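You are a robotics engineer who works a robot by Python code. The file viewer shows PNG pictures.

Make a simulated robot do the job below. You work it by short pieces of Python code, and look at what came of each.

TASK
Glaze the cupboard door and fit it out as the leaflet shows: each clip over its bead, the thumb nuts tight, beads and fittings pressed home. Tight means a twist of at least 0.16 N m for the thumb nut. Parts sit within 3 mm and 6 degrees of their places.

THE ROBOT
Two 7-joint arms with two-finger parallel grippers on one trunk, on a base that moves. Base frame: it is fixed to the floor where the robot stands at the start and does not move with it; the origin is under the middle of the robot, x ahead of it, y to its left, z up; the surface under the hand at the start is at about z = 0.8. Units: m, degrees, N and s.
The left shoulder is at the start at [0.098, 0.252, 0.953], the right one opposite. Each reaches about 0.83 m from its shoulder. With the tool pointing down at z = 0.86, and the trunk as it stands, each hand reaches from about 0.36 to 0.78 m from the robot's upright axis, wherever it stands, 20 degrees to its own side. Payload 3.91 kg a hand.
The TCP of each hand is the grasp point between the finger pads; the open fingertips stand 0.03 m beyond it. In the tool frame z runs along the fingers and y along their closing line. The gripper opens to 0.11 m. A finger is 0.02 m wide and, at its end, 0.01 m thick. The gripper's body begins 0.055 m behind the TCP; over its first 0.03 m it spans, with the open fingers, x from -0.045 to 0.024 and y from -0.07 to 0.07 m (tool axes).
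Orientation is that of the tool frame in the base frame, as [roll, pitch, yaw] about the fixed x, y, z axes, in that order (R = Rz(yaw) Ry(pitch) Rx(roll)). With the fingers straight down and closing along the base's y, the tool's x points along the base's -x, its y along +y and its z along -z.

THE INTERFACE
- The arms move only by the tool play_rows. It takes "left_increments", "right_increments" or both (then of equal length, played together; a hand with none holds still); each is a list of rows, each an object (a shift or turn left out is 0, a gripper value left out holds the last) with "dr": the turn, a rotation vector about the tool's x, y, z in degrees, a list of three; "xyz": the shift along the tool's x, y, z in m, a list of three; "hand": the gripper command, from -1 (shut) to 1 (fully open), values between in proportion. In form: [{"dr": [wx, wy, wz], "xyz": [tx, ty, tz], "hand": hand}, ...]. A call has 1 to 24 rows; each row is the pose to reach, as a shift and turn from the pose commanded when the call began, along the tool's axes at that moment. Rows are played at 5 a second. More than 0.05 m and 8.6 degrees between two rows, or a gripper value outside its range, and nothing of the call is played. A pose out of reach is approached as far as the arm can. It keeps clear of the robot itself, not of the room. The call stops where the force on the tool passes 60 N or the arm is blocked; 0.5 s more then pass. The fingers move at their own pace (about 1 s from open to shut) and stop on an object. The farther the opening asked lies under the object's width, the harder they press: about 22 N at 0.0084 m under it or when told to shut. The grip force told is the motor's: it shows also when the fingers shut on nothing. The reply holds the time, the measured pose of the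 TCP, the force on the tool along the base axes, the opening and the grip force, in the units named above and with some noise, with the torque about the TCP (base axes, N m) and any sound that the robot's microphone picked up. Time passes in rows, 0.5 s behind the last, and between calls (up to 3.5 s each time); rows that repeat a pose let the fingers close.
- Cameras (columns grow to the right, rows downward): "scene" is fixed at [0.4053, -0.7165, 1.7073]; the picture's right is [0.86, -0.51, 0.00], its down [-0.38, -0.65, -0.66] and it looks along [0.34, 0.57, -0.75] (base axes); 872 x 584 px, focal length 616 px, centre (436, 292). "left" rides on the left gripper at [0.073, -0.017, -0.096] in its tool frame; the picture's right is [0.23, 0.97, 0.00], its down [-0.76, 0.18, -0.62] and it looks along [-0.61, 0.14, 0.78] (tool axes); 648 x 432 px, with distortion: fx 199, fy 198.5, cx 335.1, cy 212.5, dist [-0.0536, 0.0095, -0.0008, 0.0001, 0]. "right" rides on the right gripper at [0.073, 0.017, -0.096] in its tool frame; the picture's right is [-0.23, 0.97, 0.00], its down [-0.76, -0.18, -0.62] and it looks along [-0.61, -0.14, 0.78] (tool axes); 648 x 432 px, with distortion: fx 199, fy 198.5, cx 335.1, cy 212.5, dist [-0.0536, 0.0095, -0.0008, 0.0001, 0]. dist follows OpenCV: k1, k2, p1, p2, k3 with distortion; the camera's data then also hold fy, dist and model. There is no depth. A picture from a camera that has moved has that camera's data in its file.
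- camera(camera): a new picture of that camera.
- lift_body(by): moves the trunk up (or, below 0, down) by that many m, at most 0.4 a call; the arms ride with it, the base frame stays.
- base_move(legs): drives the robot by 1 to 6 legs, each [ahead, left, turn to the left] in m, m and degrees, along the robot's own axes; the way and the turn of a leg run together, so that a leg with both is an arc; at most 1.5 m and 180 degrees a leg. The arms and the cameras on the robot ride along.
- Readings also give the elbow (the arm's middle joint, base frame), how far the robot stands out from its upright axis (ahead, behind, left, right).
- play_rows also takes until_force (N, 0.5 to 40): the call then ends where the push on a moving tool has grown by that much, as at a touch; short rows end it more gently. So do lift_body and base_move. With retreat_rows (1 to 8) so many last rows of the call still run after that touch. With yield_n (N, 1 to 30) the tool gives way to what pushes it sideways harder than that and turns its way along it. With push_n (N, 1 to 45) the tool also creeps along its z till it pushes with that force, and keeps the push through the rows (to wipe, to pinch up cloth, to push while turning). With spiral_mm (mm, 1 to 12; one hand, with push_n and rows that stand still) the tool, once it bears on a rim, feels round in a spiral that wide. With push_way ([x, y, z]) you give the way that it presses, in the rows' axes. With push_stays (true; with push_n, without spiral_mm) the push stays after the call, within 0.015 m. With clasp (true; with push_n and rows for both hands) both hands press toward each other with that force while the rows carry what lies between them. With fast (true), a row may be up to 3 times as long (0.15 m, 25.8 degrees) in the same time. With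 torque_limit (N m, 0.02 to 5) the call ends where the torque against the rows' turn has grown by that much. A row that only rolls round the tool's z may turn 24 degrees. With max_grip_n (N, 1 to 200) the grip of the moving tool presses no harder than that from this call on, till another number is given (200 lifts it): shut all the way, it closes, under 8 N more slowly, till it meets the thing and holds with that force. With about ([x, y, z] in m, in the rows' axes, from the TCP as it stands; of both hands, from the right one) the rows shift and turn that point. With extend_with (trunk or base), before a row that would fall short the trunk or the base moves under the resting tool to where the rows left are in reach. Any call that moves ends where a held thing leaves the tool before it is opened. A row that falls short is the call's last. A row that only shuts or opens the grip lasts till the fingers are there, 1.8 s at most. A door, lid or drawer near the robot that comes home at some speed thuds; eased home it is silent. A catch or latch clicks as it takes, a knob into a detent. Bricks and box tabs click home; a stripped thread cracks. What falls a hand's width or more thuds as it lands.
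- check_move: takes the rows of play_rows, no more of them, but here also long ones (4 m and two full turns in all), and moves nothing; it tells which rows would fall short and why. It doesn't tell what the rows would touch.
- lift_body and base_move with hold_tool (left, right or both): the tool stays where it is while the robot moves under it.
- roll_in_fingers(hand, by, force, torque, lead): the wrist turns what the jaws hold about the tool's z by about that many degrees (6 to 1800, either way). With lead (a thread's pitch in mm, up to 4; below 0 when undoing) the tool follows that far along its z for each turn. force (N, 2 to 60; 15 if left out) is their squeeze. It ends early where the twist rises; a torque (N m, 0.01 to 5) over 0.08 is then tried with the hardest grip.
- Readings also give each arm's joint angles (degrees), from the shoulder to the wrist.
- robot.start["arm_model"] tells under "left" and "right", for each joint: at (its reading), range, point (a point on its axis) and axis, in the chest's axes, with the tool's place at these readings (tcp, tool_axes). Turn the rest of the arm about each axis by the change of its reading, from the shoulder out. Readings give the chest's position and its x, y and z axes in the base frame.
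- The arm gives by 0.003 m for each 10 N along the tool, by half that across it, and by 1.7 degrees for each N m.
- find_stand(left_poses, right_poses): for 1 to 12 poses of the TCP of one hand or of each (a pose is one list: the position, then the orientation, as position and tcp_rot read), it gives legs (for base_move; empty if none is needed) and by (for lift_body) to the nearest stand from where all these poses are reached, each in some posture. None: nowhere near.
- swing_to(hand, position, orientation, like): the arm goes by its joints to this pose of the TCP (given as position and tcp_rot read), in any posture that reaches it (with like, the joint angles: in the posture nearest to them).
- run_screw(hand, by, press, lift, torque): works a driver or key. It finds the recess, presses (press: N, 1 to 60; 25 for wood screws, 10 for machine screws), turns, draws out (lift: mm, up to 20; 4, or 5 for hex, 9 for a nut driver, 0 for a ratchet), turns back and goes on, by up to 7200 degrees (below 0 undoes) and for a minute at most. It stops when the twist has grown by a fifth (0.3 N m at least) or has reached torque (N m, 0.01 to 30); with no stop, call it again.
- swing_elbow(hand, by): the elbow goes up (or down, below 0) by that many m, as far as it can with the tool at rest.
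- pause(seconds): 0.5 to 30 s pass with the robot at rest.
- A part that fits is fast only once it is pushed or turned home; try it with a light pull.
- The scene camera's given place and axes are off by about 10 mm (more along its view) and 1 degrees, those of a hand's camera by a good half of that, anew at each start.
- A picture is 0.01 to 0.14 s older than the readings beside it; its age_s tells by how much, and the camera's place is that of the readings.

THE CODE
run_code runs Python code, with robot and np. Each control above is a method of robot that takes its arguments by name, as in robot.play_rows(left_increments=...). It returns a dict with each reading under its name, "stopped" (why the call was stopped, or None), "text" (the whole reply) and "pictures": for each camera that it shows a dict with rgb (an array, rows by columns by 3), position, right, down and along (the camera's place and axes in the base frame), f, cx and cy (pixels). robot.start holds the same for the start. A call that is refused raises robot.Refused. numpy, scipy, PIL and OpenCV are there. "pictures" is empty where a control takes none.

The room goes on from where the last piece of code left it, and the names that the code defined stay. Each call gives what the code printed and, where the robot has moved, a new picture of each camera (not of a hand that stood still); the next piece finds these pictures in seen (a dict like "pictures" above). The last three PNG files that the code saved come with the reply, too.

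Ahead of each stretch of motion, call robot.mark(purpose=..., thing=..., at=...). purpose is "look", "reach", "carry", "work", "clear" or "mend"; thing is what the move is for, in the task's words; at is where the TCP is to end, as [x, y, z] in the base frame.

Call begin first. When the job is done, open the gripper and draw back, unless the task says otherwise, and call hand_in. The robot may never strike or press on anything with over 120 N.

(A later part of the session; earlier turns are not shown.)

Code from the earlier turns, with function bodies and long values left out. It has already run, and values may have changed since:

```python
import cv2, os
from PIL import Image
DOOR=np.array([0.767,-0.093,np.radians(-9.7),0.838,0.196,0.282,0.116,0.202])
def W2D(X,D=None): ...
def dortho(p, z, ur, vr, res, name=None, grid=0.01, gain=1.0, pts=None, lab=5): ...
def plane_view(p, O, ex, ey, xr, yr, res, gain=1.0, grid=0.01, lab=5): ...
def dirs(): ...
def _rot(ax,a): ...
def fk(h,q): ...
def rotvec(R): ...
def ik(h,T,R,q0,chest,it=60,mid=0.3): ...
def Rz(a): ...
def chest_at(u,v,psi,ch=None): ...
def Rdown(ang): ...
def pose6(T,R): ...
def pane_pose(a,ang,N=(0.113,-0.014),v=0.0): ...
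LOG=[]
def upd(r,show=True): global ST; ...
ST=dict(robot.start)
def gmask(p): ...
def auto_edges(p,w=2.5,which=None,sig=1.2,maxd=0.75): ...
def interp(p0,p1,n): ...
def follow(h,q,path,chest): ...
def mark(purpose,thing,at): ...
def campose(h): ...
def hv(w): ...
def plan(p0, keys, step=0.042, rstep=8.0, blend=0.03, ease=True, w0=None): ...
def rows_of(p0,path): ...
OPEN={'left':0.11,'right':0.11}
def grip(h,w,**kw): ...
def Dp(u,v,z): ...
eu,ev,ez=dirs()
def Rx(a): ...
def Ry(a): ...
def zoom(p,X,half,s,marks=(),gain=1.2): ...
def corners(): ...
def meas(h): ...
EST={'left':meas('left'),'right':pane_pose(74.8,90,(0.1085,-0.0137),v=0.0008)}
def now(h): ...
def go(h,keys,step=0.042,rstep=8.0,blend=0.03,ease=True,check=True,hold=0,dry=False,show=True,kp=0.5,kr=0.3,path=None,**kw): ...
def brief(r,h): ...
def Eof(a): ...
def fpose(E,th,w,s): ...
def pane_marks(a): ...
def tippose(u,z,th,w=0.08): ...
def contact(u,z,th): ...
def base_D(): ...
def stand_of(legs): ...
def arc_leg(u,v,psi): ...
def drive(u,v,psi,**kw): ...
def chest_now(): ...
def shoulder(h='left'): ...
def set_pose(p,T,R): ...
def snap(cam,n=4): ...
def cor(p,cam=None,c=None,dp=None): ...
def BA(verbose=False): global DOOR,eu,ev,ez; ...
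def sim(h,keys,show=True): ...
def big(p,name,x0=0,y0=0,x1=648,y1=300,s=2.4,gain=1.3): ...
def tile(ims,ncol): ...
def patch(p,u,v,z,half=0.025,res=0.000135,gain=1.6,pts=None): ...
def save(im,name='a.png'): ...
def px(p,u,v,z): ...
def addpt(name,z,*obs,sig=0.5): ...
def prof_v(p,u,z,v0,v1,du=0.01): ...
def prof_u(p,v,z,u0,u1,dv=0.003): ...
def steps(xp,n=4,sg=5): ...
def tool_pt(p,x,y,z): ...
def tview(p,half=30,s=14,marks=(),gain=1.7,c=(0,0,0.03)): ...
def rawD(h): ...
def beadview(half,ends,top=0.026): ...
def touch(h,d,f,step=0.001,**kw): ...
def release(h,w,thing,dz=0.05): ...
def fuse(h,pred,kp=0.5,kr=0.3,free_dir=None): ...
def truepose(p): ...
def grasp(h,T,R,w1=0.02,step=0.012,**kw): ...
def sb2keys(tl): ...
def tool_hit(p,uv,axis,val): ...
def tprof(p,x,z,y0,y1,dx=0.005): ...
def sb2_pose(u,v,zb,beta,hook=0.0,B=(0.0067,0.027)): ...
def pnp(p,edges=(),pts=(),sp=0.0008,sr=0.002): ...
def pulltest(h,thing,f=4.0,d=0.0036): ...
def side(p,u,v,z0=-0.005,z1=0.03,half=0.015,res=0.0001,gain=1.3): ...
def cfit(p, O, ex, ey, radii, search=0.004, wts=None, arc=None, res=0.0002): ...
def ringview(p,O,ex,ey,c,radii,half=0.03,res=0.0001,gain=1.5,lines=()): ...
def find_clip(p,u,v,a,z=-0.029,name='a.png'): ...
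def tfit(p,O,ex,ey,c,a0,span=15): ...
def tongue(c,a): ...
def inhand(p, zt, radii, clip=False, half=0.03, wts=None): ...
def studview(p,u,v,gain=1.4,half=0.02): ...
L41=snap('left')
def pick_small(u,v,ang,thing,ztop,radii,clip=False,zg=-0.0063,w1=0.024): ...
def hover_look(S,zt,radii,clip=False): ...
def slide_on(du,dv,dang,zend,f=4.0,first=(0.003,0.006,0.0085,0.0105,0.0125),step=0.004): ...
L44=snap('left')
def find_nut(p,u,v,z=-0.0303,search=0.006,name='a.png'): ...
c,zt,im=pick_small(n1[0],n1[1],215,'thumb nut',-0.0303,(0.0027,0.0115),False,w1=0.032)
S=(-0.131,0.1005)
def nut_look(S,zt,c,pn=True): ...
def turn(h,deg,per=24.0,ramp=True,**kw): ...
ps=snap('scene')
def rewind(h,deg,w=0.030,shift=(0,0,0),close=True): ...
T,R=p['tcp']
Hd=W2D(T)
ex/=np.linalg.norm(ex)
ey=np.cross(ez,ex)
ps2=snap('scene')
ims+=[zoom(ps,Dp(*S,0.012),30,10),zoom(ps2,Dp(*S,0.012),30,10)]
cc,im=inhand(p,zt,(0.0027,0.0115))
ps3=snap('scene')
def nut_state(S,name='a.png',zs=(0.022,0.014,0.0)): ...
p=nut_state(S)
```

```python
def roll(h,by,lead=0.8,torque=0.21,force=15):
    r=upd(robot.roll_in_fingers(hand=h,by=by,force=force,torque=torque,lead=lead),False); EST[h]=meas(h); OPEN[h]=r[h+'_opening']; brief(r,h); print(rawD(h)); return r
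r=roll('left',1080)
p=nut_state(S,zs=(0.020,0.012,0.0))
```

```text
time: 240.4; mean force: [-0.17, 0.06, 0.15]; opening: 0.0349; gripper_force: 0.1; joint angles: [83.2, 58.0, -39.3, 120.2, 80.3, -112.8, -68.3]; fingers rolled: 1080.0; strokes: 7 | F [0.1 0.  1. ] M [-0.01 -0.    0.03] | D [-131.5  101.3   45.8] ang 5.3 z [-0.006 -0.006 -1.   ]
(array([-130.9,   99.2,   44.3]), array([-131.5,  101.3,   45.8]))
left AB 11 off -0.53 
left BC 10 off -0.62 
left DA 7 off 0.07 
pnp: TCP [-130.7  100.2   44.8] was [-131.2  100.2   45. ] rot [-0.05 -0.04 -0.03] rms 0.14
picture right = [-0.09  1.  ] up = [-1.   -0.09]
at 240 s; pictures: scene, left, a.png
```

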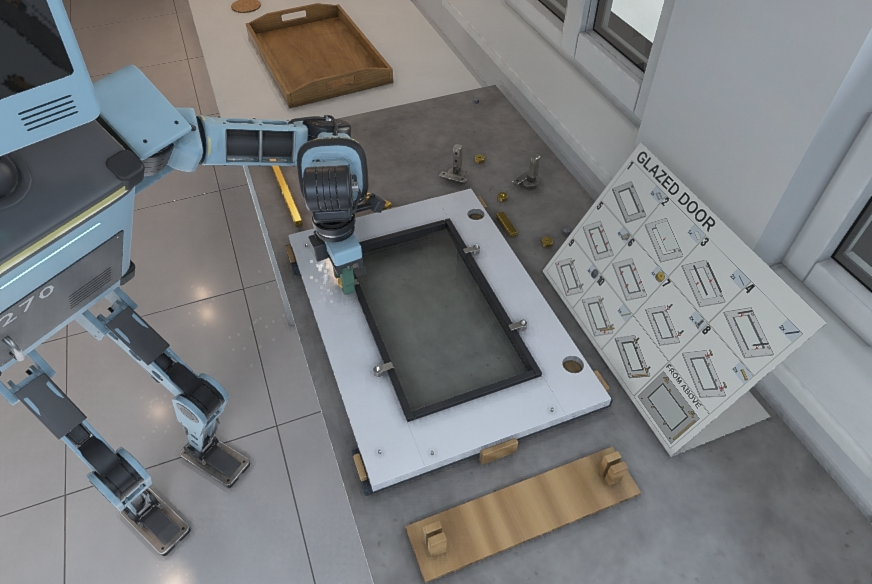

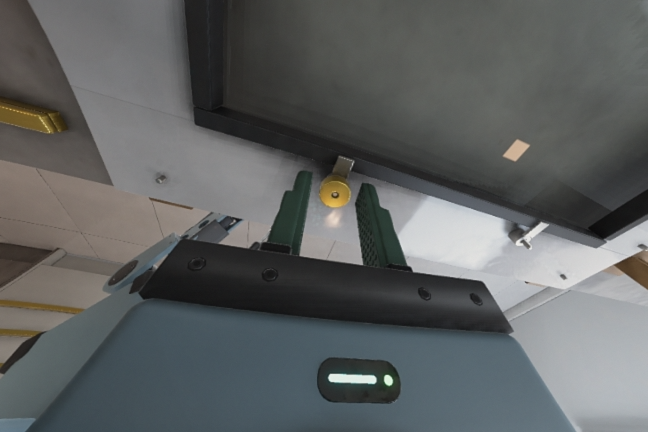

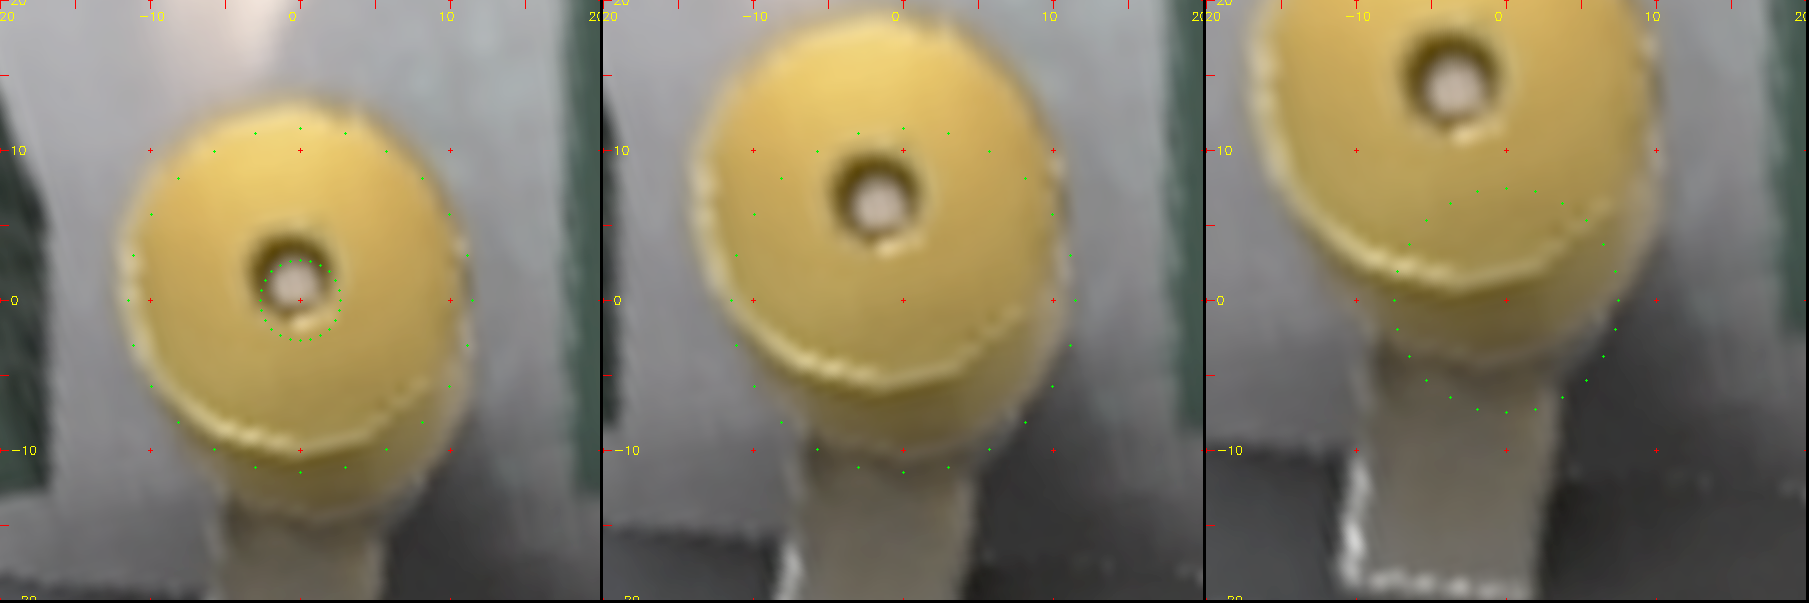

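```python
WL=0.0175
def j7(h='left'): return ST[h+'_joint angles'][6] if h+'_joint angles' in ST else ST[h+'_joint_angles'][6]
def short(r,h,tag):
    Q=Rz(-np.degrees(DOOR[2])); ls=[l for l in r['text'].split('\n') if l.startswith(('stopped','heard'))or 'heard' in l]
    print(tag,'t',r['time'],'w',r[h+'_opening'],'g',r[h+'_gripper_force'],'F',(Q@r[h+'_contact_force']).round(1),'M',(Q@r[h+'_wrist_torque']).round(2),'D',(W2D(EST[h][0])*1000).round(1),'j7',j7(h),ls)
def back(h,deg,w=0.030,shift=(0,0,0),wc=WL,opened=False):
    T,R=now(h); n=int(np.ceil(deg/24.0)); d=R.T@(eu*shift[0]+ev*shift[1]+ez*shift[2])
    rows=([] if opened else [{'hand':hv(w)}])+[{'dr':[0,0,float(-deg*k/n)],'xyz':[float(x) for x in d*k/n],'hand':hv(w)} for k in range(1,n+1)]
    if wc is not None: rows.append(dict(rows[-1],hand=hv(wc)))
    r=upd(robot.play_rows(**{h+'_increments':rows}),False); OPEN[h]=w if wc is None else wc; EST[h]=meas(h); short(r,h,'back'); return r
def fwd(h,deg,lead=0.0008,tl=0.10,**kw):
    n=int(np.ceil(deg/24.0)); rows=[{'dr':[0,0,float(deg*k/n)],'xyz':[0,0,float(lead*deg*k/n/360)]} for k in range(1,n+1)]
    r=upd(robot.play_rows(**{h+'_increments':rows},torque_limit=tl,**kw),False); EST[h]=meas(h); short(r,h,'turn'); return r
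print([k for k in ST if 'joint' in k])
r=back('left',157-j7(),shift=(0,-0.0003,0),opened=True)
r=fwd('left',314)
print(ST['left_elbow'])
```

```text
['left_joint angles', 'right_joint angles', "right joints allow a turn about the tool's z of", "left joints allow a turn about the tool's z of"]
back t 243.3 w 0.0219 g 10.8 F [-2.5  0.4  0.2] M [0.09 0.04 0.06] D [-131.7  101.    44.3] j7 157.7 []
turn t 244.4 w 0.0218 g 10.9 F [ 0.6  1.2 -0.3] M [ 0.03 -0.01 -0.06] D [-130.8  101.4   44.3] j7 116.0 ['stopped in row 3 (left hand): the torque grew by the amount asked; the commanded pose is now the measured one']
[0.7666, 0.3004, 0.9893]
at 244 s; pictures: scene, left
```

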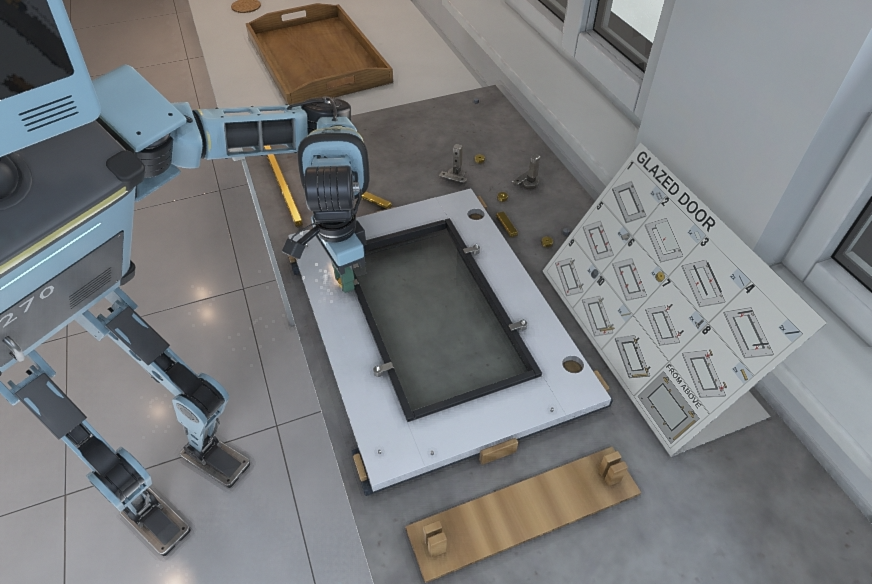

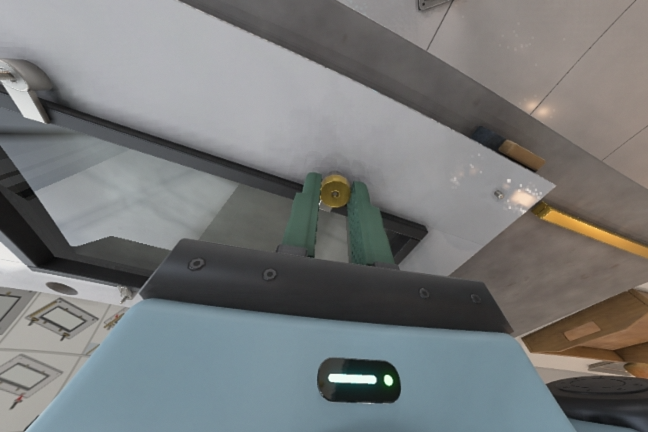

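```python
p=nut_state(S,zs=(0.022,0.014,0.0))
ps4=snap('scene')
a=np.array(Image.open('a.png'))
save(tile([zoom(q,Dp(*S,0.012),20,15) for q in (ps,ps3,ps4)],3),'b.png')
print(LOG[-1][:900]); print(LOG[-3][:1500])
```

```text
left BC 10 off -0.69 
left CD 9 off 0.16 
pnp: TCP [-130.7  101.    44. ] was [-130.8  101.4   44.3] rot [-0.06 -0.01 -0.  ] rms 0.12
picture right = [ 0.15 -0.99] up = [0.99 0.15]
time: 244.4
left_position: [0.6572, 0.024, 0.8814]
left_tcp_rot: [-179.9, -0.8, 178.6]
left_contact_force: [0.8, 1.1, -0.3]
left_wrist_torque: [0.03, -0.02, -0.06]
left_opening: 0.0218
left_gripper_force: 10.9
left_joint angles: [92.9, 62.7, -52.0, 120.0, 84.5, -105.8, 116.0]
left_elbow: [0.7666, 0.3004, 0.9893]
right_position: [0.0391, -0.1691, 1.057]
right_tcp_rot: [180.0, -0.1, 59.3]
right_contact_force: [-0.8, 0.1, 0.2]
right_wrist_torque: [0.01, 0.0, 0.0]
right_opening: 0.0803
right_gripper_force: 0.0
right_joint angles: [152.9, 71.0, -86.2, 126.2, -61.4, 109.5, -64.0]
right_elbow: [-0.2417, -0.1194, 1.1337]
left joints allow a turn about the tool's z of: [280.0, -50.0]
trunk travel left (down, up): [-0.322, 0.193]
robot x, y, heading: [0.1793, 0.2912, -65.4]
stands out: [0.504, 0.312, 0.614, 0.625]
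chest position: [0.2059, 0.2352, 1.0698]
chest axes: [[0.3539, -0.7663, -0.5363], [0
time: 240.4
left_position: [0.6566, 0.0235, 0.8827]
left_tcp_rot: [179.7, 0.4, -4.8]
left_contact_force: [0.1, 0.0, 1.0]
left_mean force: [-0.17, 0.06, 0.15]
left_wrist_torque: [-0.01, 0.0, 0.03]
left_opening: 0.0349
left_gripper_force: 0.1
left_joint angles: [83.2, 58.0, -39.3, 120.2, 80.3, -112.8, -68.3]
left_elbow: [0.7585, 0.2935, 0.9563]
right_position: [0.039, -0.1691, 1.057]
right_tcp_rot: [180.0, -0.1, 59.3]
right_contact_force: [-0.7, 0.3, 0.2]
right_mean force: [-0.02, 0.25, 0.01]
right_wrist_torque: [0.0, 0.01, 0.0]
right_opening: 0.0803
right_gripper_force: 0.0
right_joint angles: [152.8, 71.1, -86.3, 126.3, -61.5, 109.4, -64.0]
right_elbow: [-0.245, -0.1179, 1.1314]
trunk travel left (down, up): [-0.323, 0.192]
robot x, y, heading: [0.1793, 0.2913, -65.4]
stands out: [0.503, 0.312, 0.604, 0.625]
chest position: [0.2077, 0.2359, 1.0701]
chest axes: [[0.3541, -0.7666, -0.5357], [0.9078, 0.4193, 0.0], [0.2246, -0.4863, 0.8444]]
fingers rolled: 1080.0
strokes: 7
at 244 s; pictures: a.png, b.png
```

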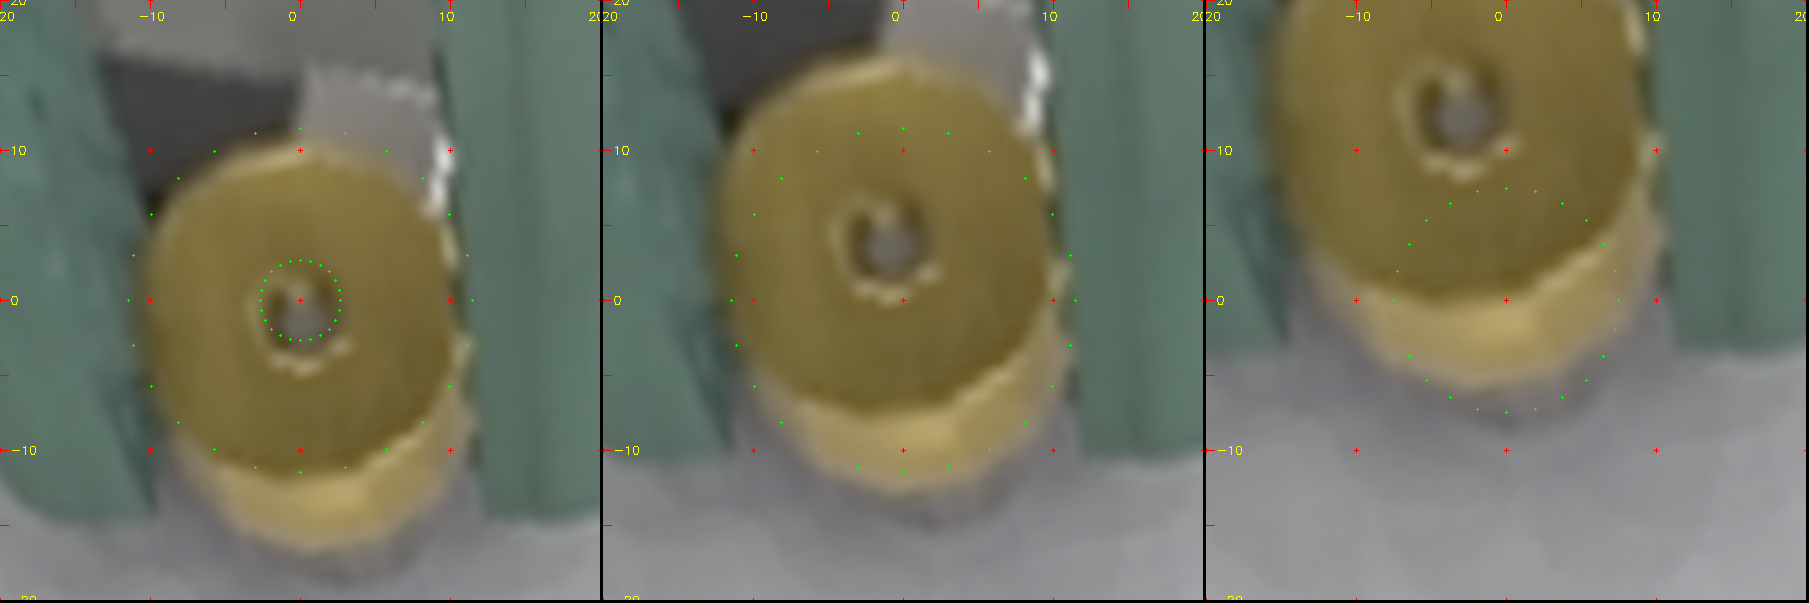

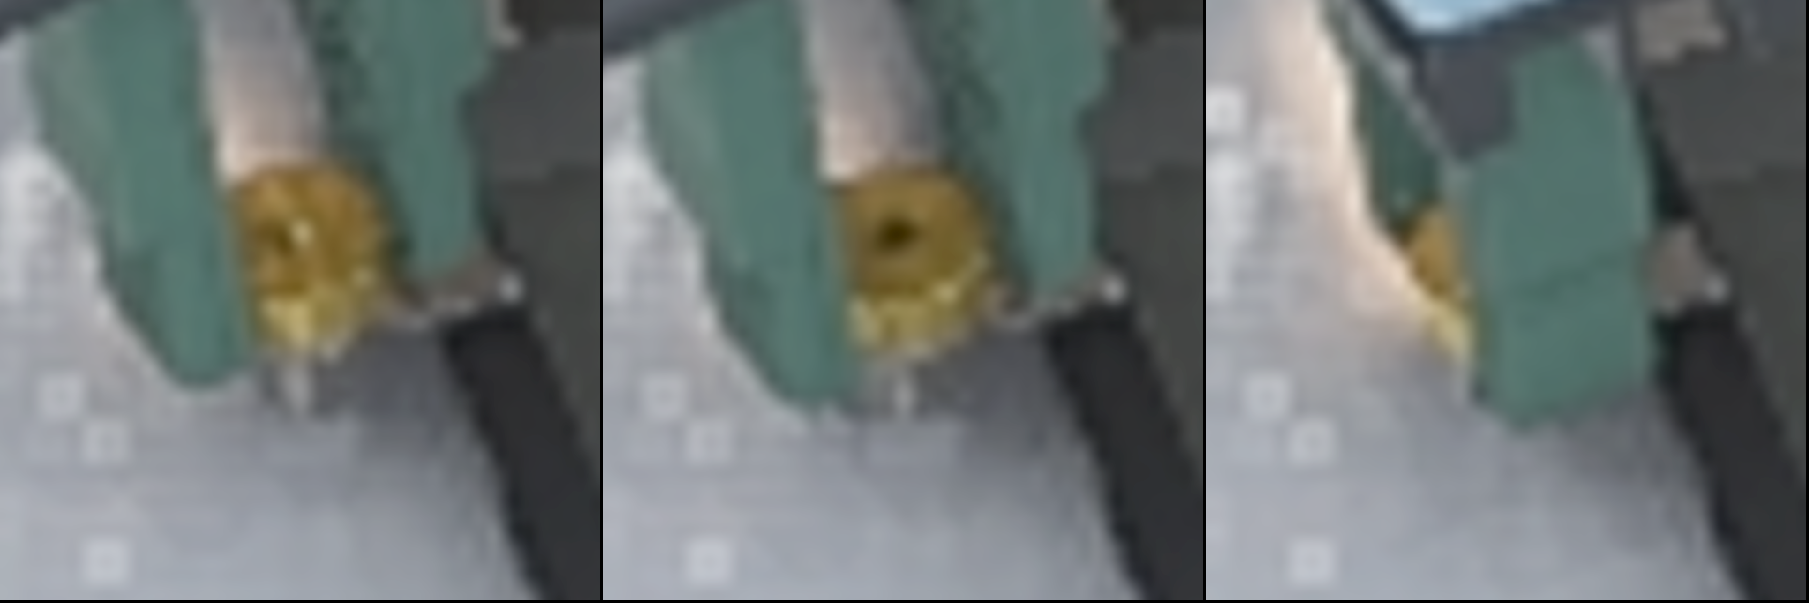

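```python
def fwd(h,deg,lead=0.0008,tl=0.13,**kw):
    a=[8.0,24.0]; n=int(np.ceil((deg-24)/24.0)); a+=[24+(deg-24)*k/n for k in range(1,n+1)]
    rows=[{'dr':[0,0,float(k)],'xyz':[0,0,float(lead*k/360)]} for k in a]; j0=j7(h)
    r=upd(robot.play_rows(**{h+'_increments':rows},torque_limit=tl,**kw),False); EST[h]=meas(h); short(r,h,'turn'); TURNED.append(j0-j7(h)); return r
TURNED=[]
r=fwd('left',j7()+157)
for i in range(2):
    if r['stopped']: break
    r=back('left',157-j7()); r=fwd('left',314)
print(TURNED)
p=nut_state(S,zs=(0.019,0.010,0.0))
```

```text
turn t 245.9 w 0.0213 g 8.9 F [ 0.1 -0.1  0.4] M [ 0.03  0.01 -0.01] D [-130.4  100.5   44.2] j7 78.6 ['stopped in row 4 (left hand): the torque grew by the amount asked; the commanded pose is now the measured one']
[37.400000000000006]
left BC 25 off -0.54 
left DA 12 off 0.18 
pnp: TCP [-130.4  100.3   44.1] was [-130.4  100.5   44.2] rot [-0.03  0.02 -0.01] rms 0.08
picture right = [-0.48 -0.88] up = [ 0.88 -0.48]
at 246 s; pictures: scene, left, a.png
```

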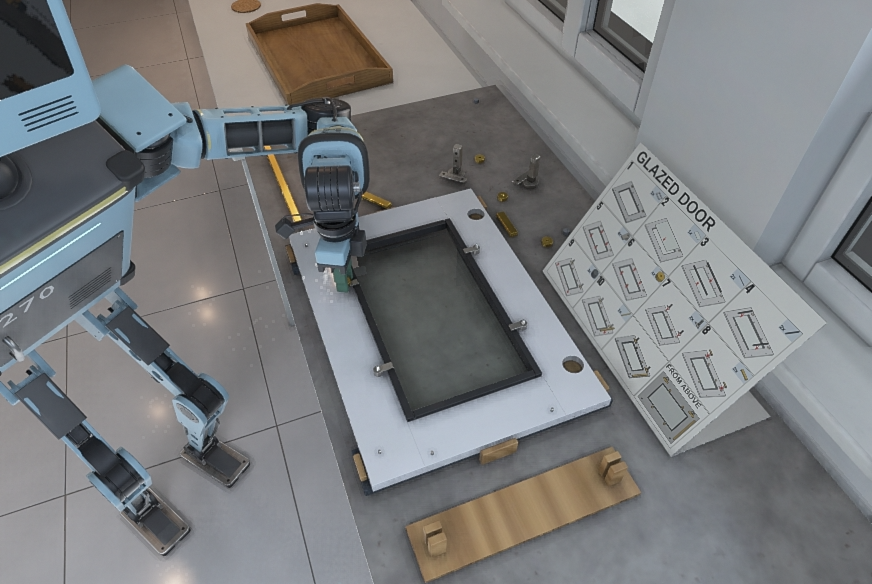

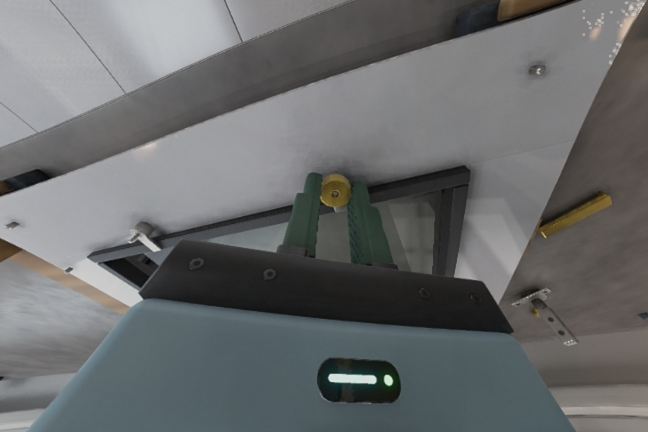

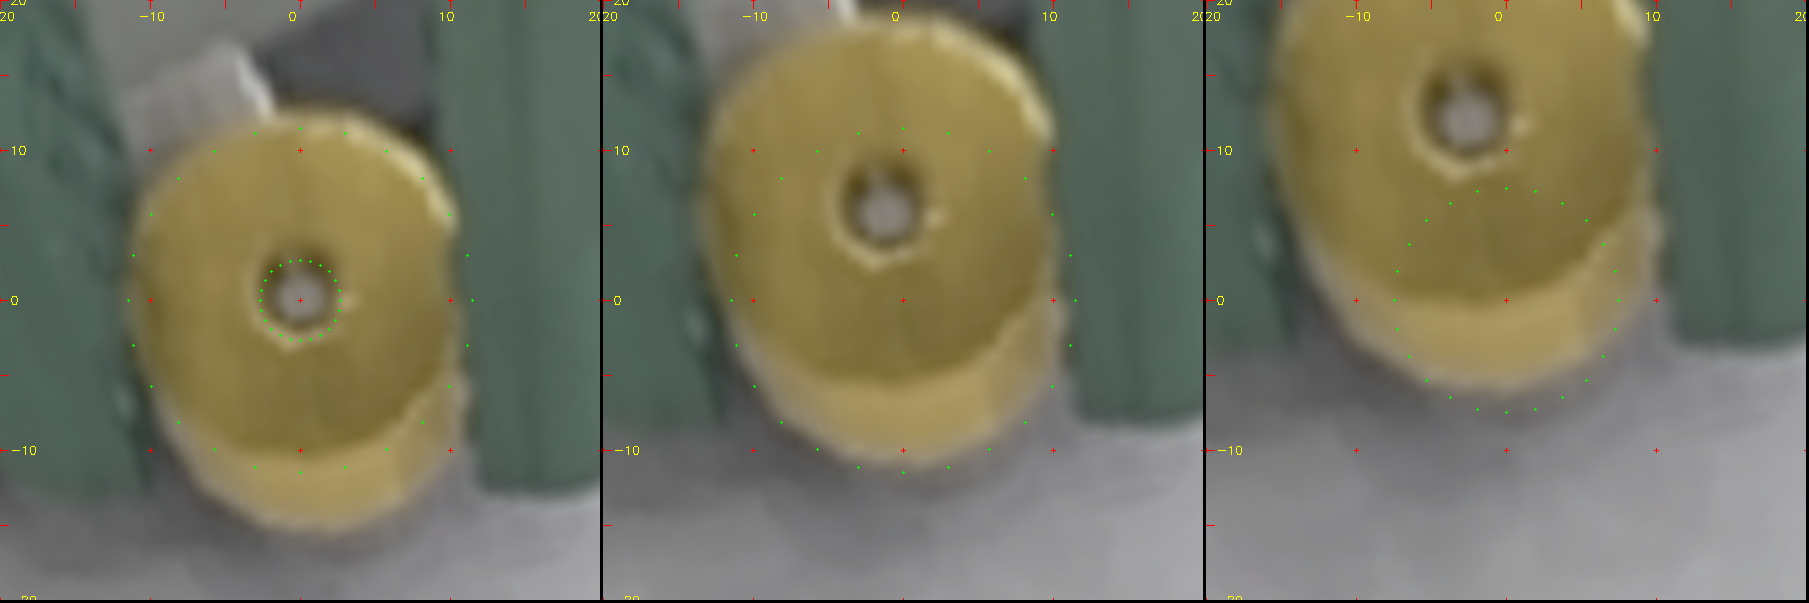

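```python
r=roll('left',540,torque=0.21,force=20)
print(LOG[-1].split('chest axes')[1])
p=nut_state(S,zs=(0.019,0.010,0.0))
```

```text
time: 258.0; mean force: [-0.26, 0.07, 0.14]; opening: 0.0336; gripper_force: 0.0; joint angles: [90.1, 61.5, -48.4, 119.9, 83.5, -107.7, 72.2]; fingers rolled: 55.0; strokes: 2; stopped: the twist at the wrist rose to the torque asked for | F [ 0.4 -0.4  0.1] M [-0.01  0.01  0.  ] | D [-130.3  100.1   45.1] ang 145.1 z [-0.011 -0.003 -1.   ]
(array([-129.8,  100.8,   42.1]), array([-130.3,  100.1,   45.1]))
: [[0.3539, -0.7662, -0.5363], [0.9078, 0.4193, 0.0], [0.2249, -0.4869, 0.844]]
fingers rolled: 55.0
strokes: 2
stopped: the twist at the wrist rose to the torque asked for
left BC 33 off 0.38 
left DA 11 off 0.75 
pnp: TCP [-130.   100.4   44.1] was [-130.   100.4   43.6] rot [-0.04 -0.01  0.01] rms 0.07
picture right = [-0.57 -0.82] up = [ 0.82 -0.57]
at 258 s; pictures: scene, left, a.png
```

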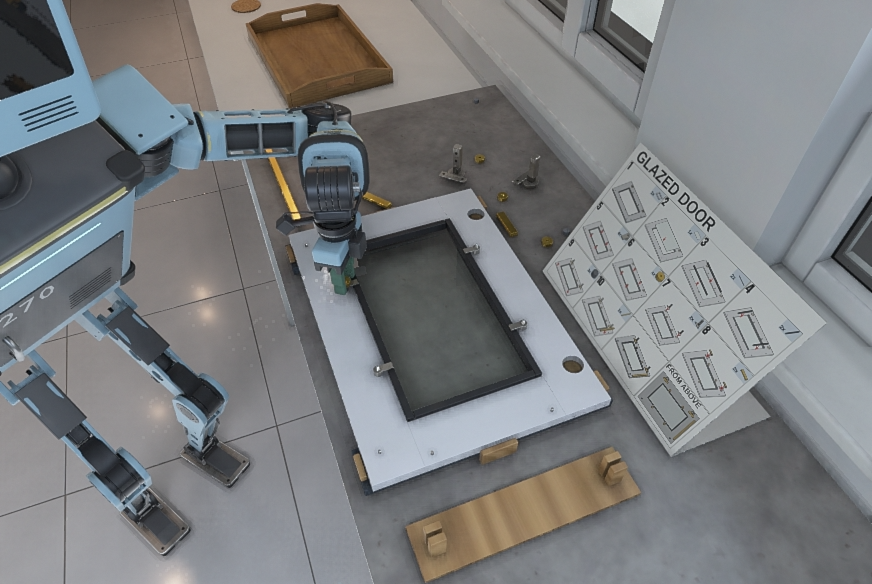

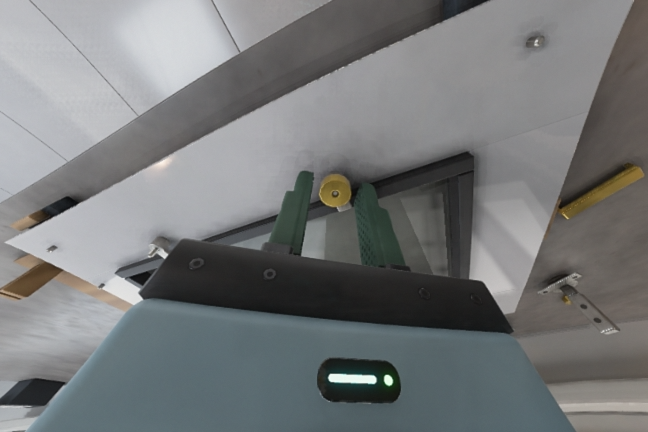

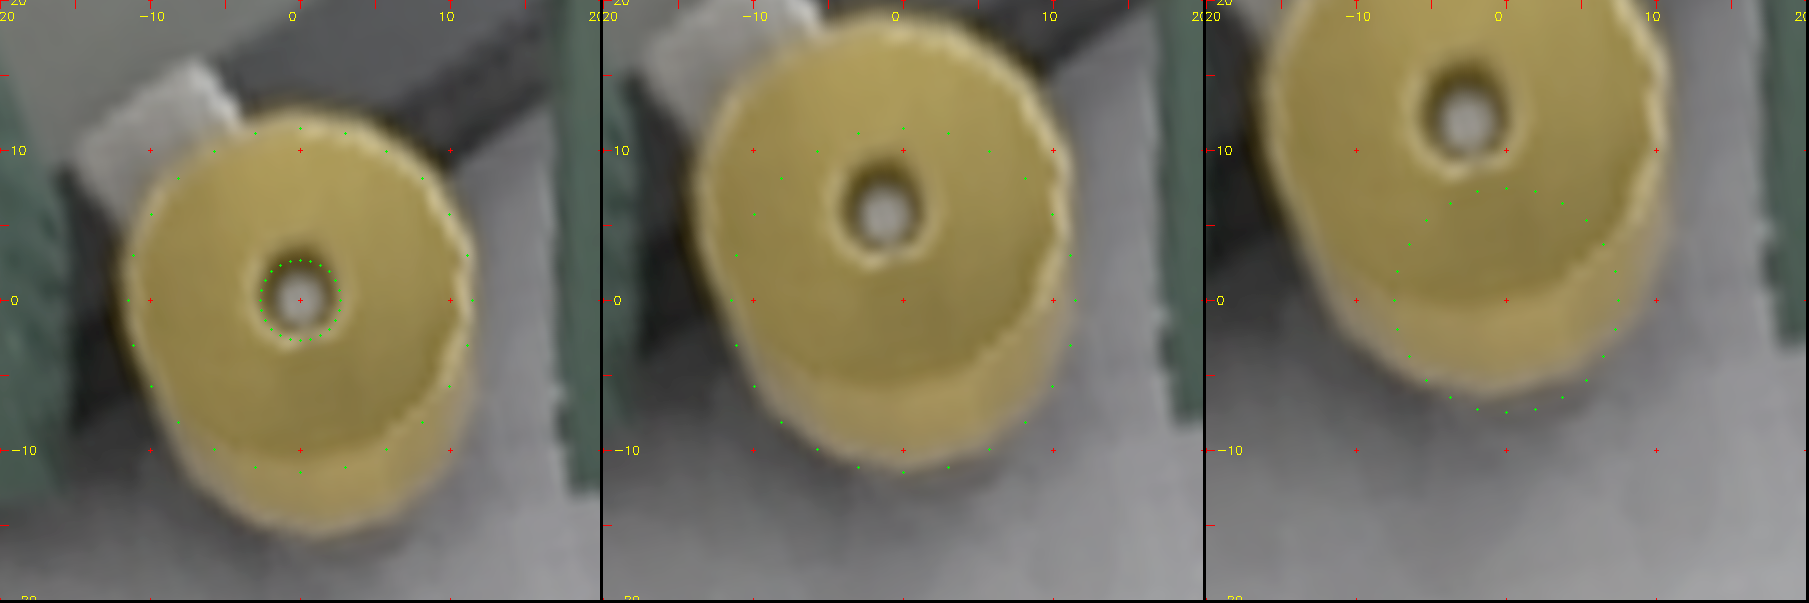

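```python
rows=[{'hand':-1.0}]+[{'dr':[0,0,float(a)],'hand':-1.0} for a in (2,4,6,8,10,10,10)]
r=upd(robot.play_rows(left_increments=rows,torque_limit=0.32),False); EST['left']=meas('left'); OPEN['left']=0.0; short(r,'left','check')
Ms=[r['left_wrist_torque'][2]]
for i in range(3):
    r=upd(robot.pause(seconds=0.5),False); Ms.append(r['left_wrist_torque'][2])
print(Ms,np.mean(Ms),r['left_mean force'])
```

```text
check t 259.5 w 0.0207 g 22.1 F [-0.1  0.6 -0.5] M [-0.04  0.   -0.08] D [-130.    99.8   44.2] j7 69.8 ['stopped in row 4 (left hand): the torque grew by the amount asked; the commanded pose is now the measured one']
[-0.08, -0.09, -0.1, -0.01] -0.07 [0.19, 0.1, 0.33]
at 261 s; pictures: scene, left
```

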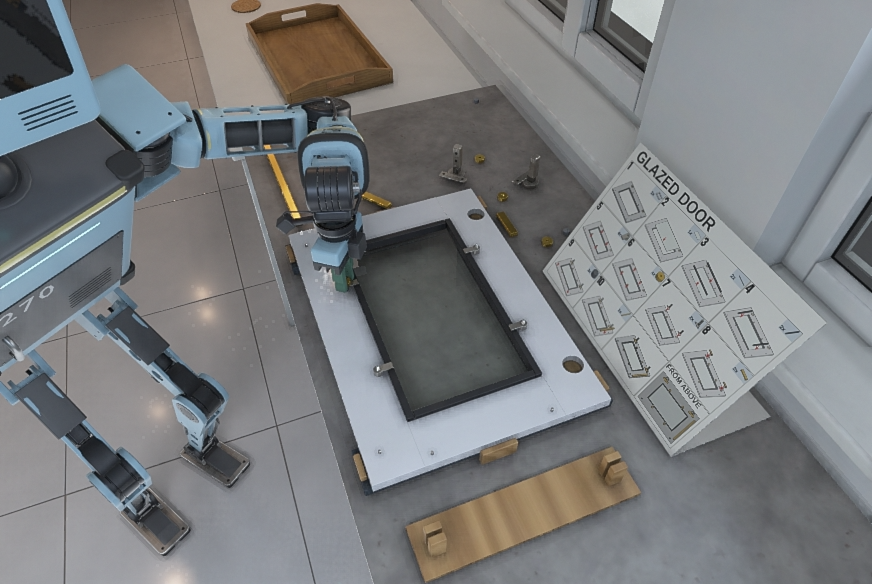

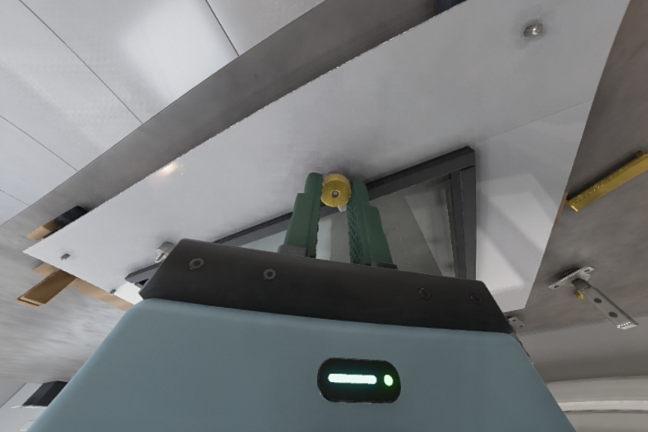

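```python
def twist(h,deg,n=2):
    rows=[{'dr':[0,0,float(deg*k)]} for k in (0.5,1.0,1.0)]
    r=upd(robot.play_rows(**{h+'_increments':rows}),False); EST[h]=meas(h); short(r,h,'twist'); Ms=[r[h+'_wrist_torque'][2]]
    for i in range(n):
        r=upd(robot.pause(seconds=0.5),False); Ms.append(r[h+'_wrist_torque'][2])
    print(Ms,np.mean(Ms)); return np.mean(Ms)
m=twist('left',3.0)
```

```text
twist t 261.7 w 0.0206 g 21.8 F [ 0.4 -1.1 -0.7] M [0.01 0.   0.3 ] D [-130.6  100.1   44.5] j7 67.5 []
[0.3, 0.18, 0.18] 0.21999999999999997
at 263 s; pictures: scene
```

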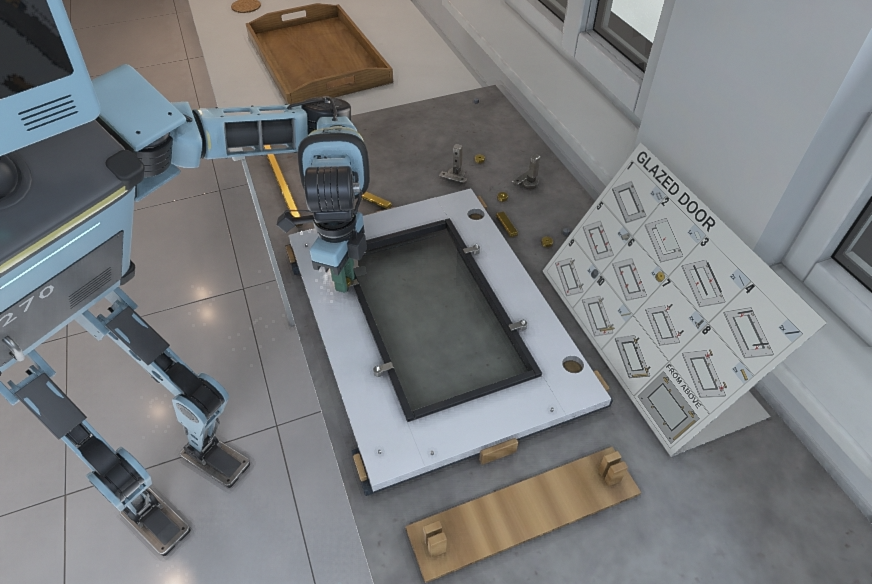

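```python
ps=snap('scene')
ims=[dortho(L41,-0.0293,(0.15,0.42),(0.22,0.47),0.0004,None,grid=0.02,lab=2,gain=1.3),dortho(L44,-0.0293,(0.15,0.42),(0.05,0.30),0.0004,None,grid=0.02,lab=2,gain=1.3),zoom(ps,Dp(0.28,0.27,-0.02),70,4.8)]
save(tile(ims,3))
for n in ('L12','L13','L35','L41','L44','L45','L46','L47'):
    q=globals()[n]; print(n,(W2D(q['tcp'][0])*1000).round(0),(W2D(cor(q)['position'])*1000).round(0))
```

```text
Traceback (most recent call last):
  File "code110", line 5, in <module>
    q=globals()[n]; print(n,(W2D(q['tcp'][0])*1000).round(0),(W2D(cor(q)['position'])*1000).round(0))
                                 ~^^^^^^^
KeyError: 'tcp'
at 263 s; pictures: none, as the robot has not moved
```

```python
save(tile(ims,3))
for n in ('L12','L13','L35','L41','L44','L45','L46','L47'):
    q=globals()[n]; print(n,(W2D(cor(q)['position'])*1000).round(0))
```

```text
L12 [-208.  114.  444.]
L13 [-18. 512. 233.]
L35 [-10. 330. 118.]
L41 [308. 465. 117.]
L44 [265. 235. 117.]
L45 [ 54.  89. 162.]
L46 [ 54.  85. 128.]
L47 [-166.  378.  117.]
at 263 s; pictures: none, as the robot has not moved
```

```python
ims=[dortho(L41,-0.0293,(0.15,0.42),(0.22,0.47),0.0004,None,grid=0.02,lab=2,gain=1.3),dortho(L44,-0.0293,(0.15,0.42),(0.05,0.30),0.0004,None,grid=0.02,lab=2,gain=1.3),zoom(ps,Dp(0.28,0.27,-0.02),70,4.8)]
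save(tile(ims,3),'b.png')
save(tile([big(L41,None,s=1.45,y1=432),big(L44,None,s=1.45,y1=432)],2),'c.png')
```

```text
at 263 s; pictures: c.png
```

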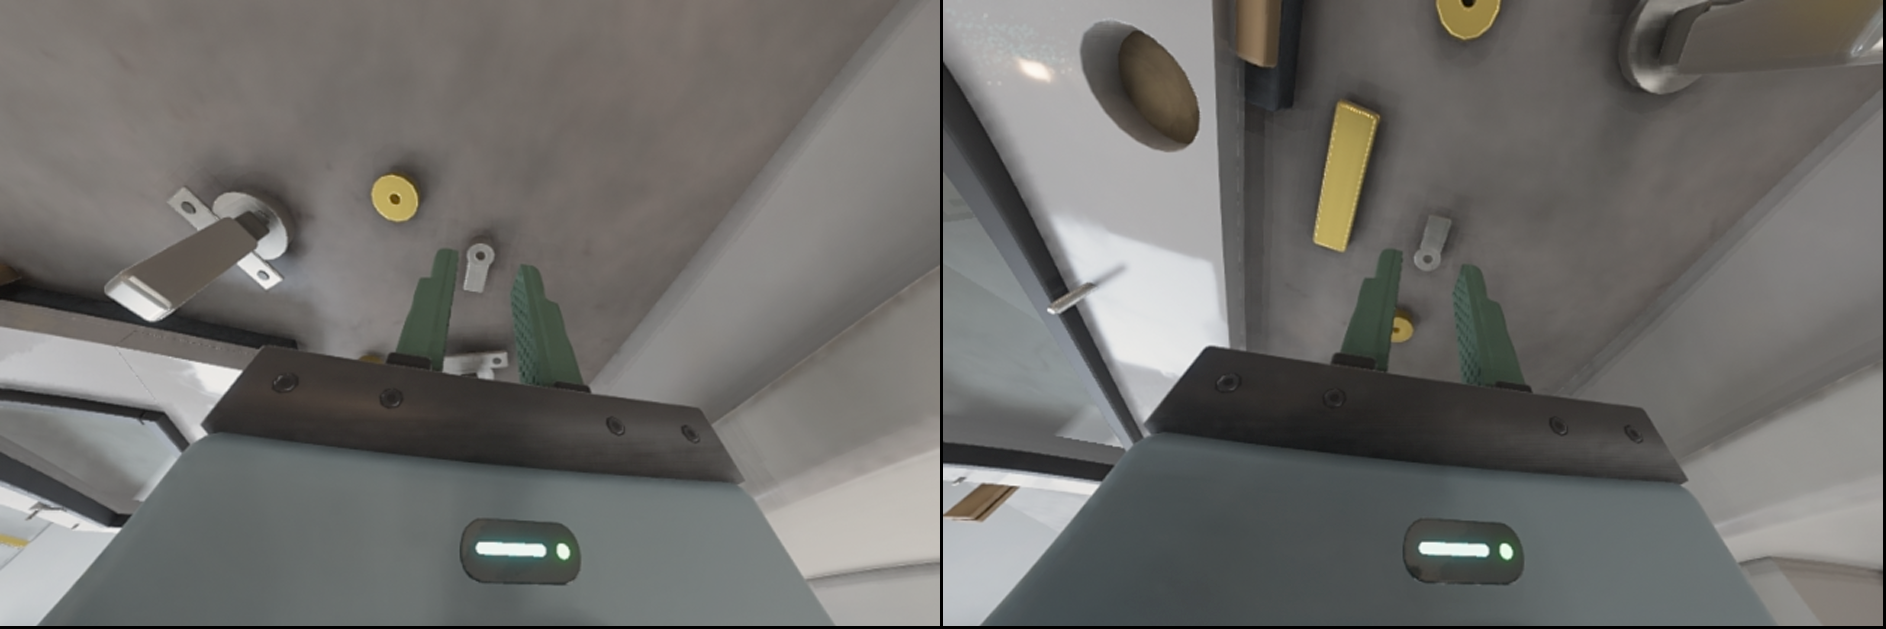

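```python
NA=find_nut(L41,0.277,0.409,z=-0.029,name=None); NC=find_nut(L44,0.291,0.102,z=-0.029,name=None); NB=find_nut(L44,0.267,0.262,z=-0.029,name=None)
ims=[dortho(L41,-0.029,(0.15,0.42),(0.22,0.47),0.0004,None,grid=0.02,lab=2,gain=1.3,pts=[NA,NB]),dortho(L44,-0.029,(0.15,0.42),(0.05,0.30),0.0004,None,grid=0.02,lab=2,gain=1.3,pts=[NB,NC]),zoom(ps,Dp(0.28,0.27,-0.02),70,4.8,marks=[Dp(*n,-0.029) for n in (NA,NB,NC)])]
save(tile(ims,3),'b.png')
print(shoulder(), base_D())
```

```text
nut [276.5 408.5] 6.6314434203946835
nut [292.3 100.8] 3.394186041097132
nut [268.6 264.5] 3.7993988835256842
[-0.396  0.363  0.223] (np.float64(-0.6483868758779071), np.float64(0.28095651289819684), np.float64(-55.282361559602535))
at 263 s; pictures: none, as the robot has not moved
```

```python
save(cv2.resize(tile(ims,3),None,fx=0.85,fy=0.85,interpolation=cv2.INTER_AREA),'b.png')
```

```text
at 263 s; pictures: b.png
```

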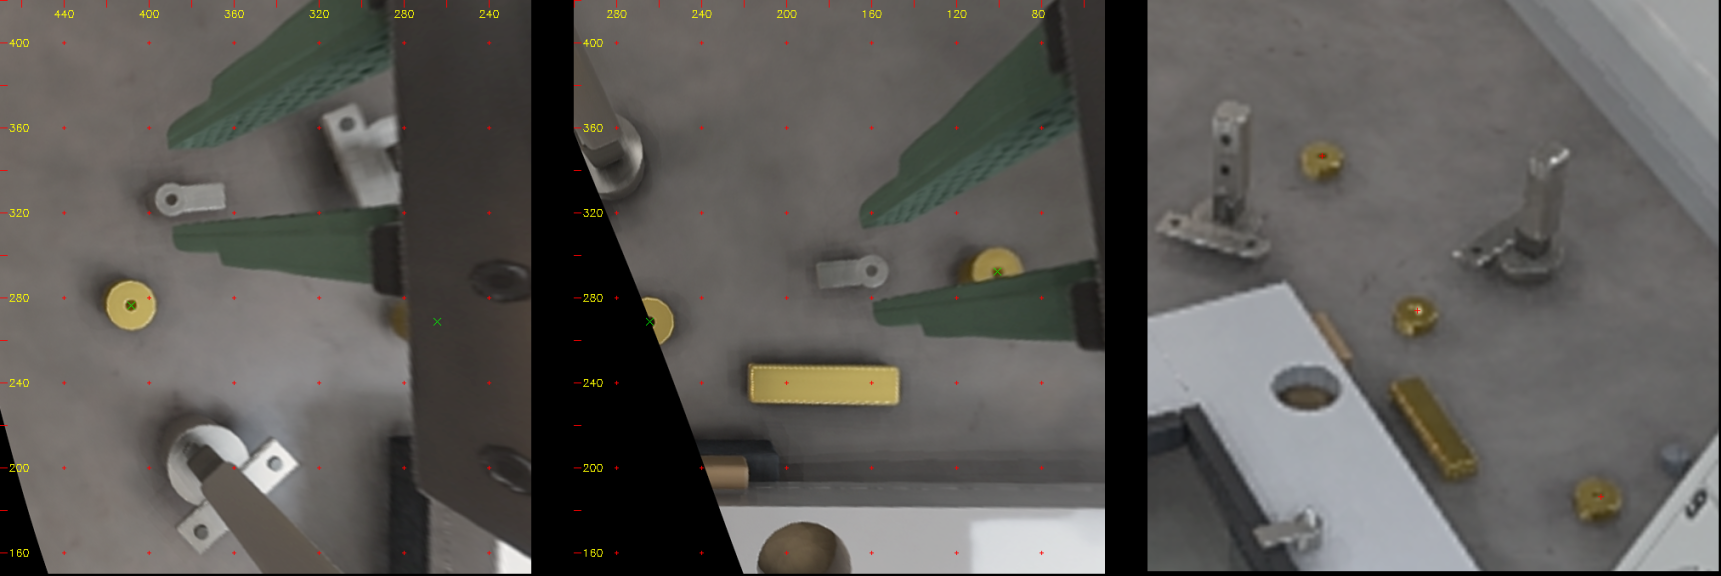

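```python
release('left',0.034,'thumb nut',dz=0.07)
T0,R0=now('left')
r=go('left',[(T0+ez*0.03,R0,0.034),(T0+ez*0.072+eu*0.03+ev*0.03,Rdown(135),0.036)],blend=0.015)
Lup1=snap('left')
mark('reach','thumb nut',Dp(*NC,-0.0063))
r=drive(-0.523,0.14,-55); print(shoulder())
```

```text
time: 263.3; mean force: [-0.22, -0.36, -0.05]; opening: 0.0338; gripper_force: 0.1; joint angles: [93.1, 62.5, -52.5, 119.7, 84.4, -105.8, 67.2]; left roll: [240.0, -100.0] | F [ 0.1 -0.1  0.9] M [-0.01  0.03  0.01] | D [-130.2   99.8   45. ] ang 139.8 z [-0.008  0.002 -1.   ]
time: 264.7; opening: 0.0358; gripper_force: 0.1; joint angles: [105.8, 69.1, -54.7, 117.6, 94.1, -109.8, 57.0]; left roll: [230.0, -110.0] | F [-0.2  0.7 -0.3] M [0.03 0.01 0.01] | D [-101.4  130.8  116.5] ang 134.5 z [-0.    -0.005 -1.   ]
   meas-pred mm [-0.2  0.5 -0.5] deg [-0.28  0.05 -0.48] EST [-100.7  130.4  116.3]
['time: 266.8', 'trunk travel left (down, up): [-0.322, 0.192]', 'robot x, y, heading: [0.2775, 0.1306, -65.0]', 'stands out: [0.487, 0.312, 0.63, 0.625]', 'chest position: [0.3071, 0.0735, 1.0702]', 'chest axes: [[0.3554, -0.7659, -0.5358], [0.9071, 0.4209, 0.0001], [0.2255, -0.4861, 0.8443]]'] [ -0.524   0.14  -54.882] L [ 27.1 -10.3 116.3] [0.8, 0.5, -0.3]
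[-0.268  0.22   0.223]
at 267 s; pictures: scene, right, left
```

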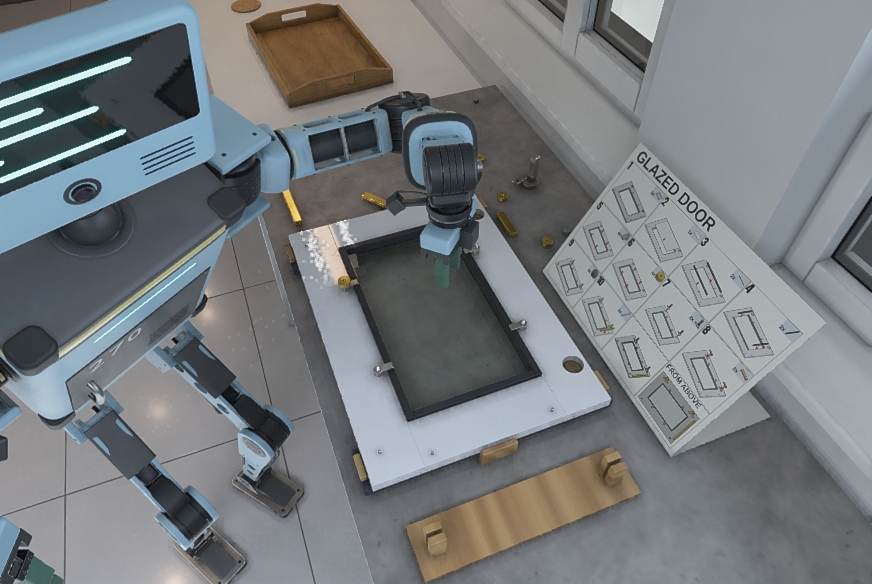

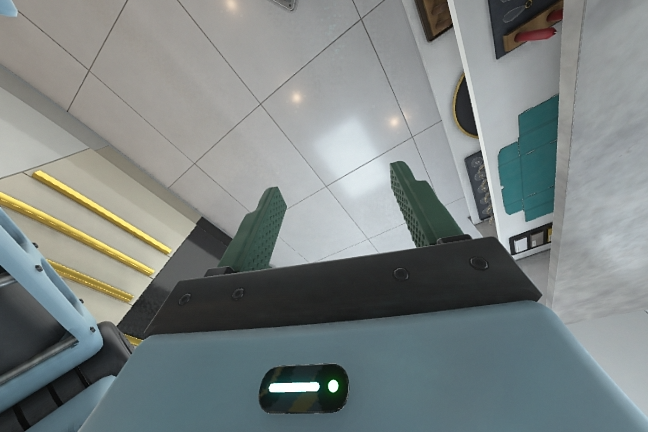

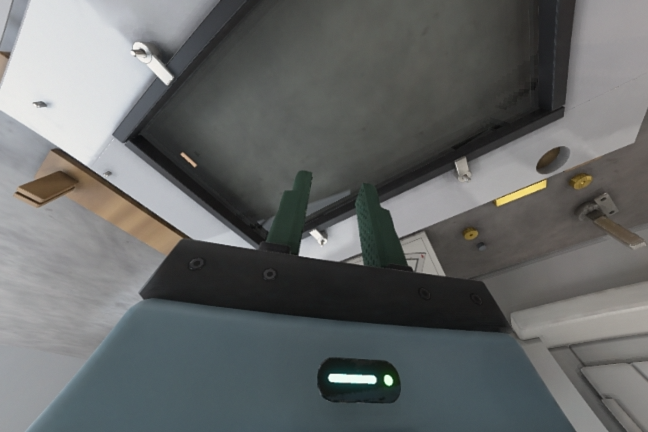

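```python
Rn=Rdown(112); T0,R0=now('left')
keys=[(Dp(NC[0]-0.02,NC[1]+0.005,0.085),Rn,0.036),(Dp(*NC,0.05),Rn,0.036),(Dp(*NC,0.02),Rn,0.036)]
Q,E,W=sim('left',keys)
r=go('left',keys,blend=0.025)
p=snap('left'); Lc=p
n1=find_nut(p,*NC,z=-0.029)
ps=snap('scene')
save(tile([patch(Lup1,-0.131,0.1005,0.009,half=0.035,res=0.00012),zoom(ps,Dp(-0.131,0.1005,0.012),20,15)],2),'b.png')
```

```text
ik err [0. 0. 0. 0. 0. 0. 0. 0. 0. 0.] end [118.  74. -87.  65.  89. -89. -22.] elbow [0.06 0.3  0.22]
time: 269.1; opening: 0.0358; gripper_force: 0.0; joint angles: [97.8, 72.2, -56.8, 64.9, 79.3, -95.4, -23.0]; left roll: [150.0, -190.0] | F [ 0.2  0.2 -0.4] M [-0.01 -0.02  0.05] | D [292.1 101.2  19.7] ang 111.9 z [-0.001 -0.002 -1.   ]
   meas-pred mm [ 0.1  0.7 -0.7] deg [-0.05  0.03 -0.06] EST [292.3 101.2  19.6]
nut [292.5 101.9] 4.547431308319667
at 269 s; pictures: scene, left, a.png, b.png
```

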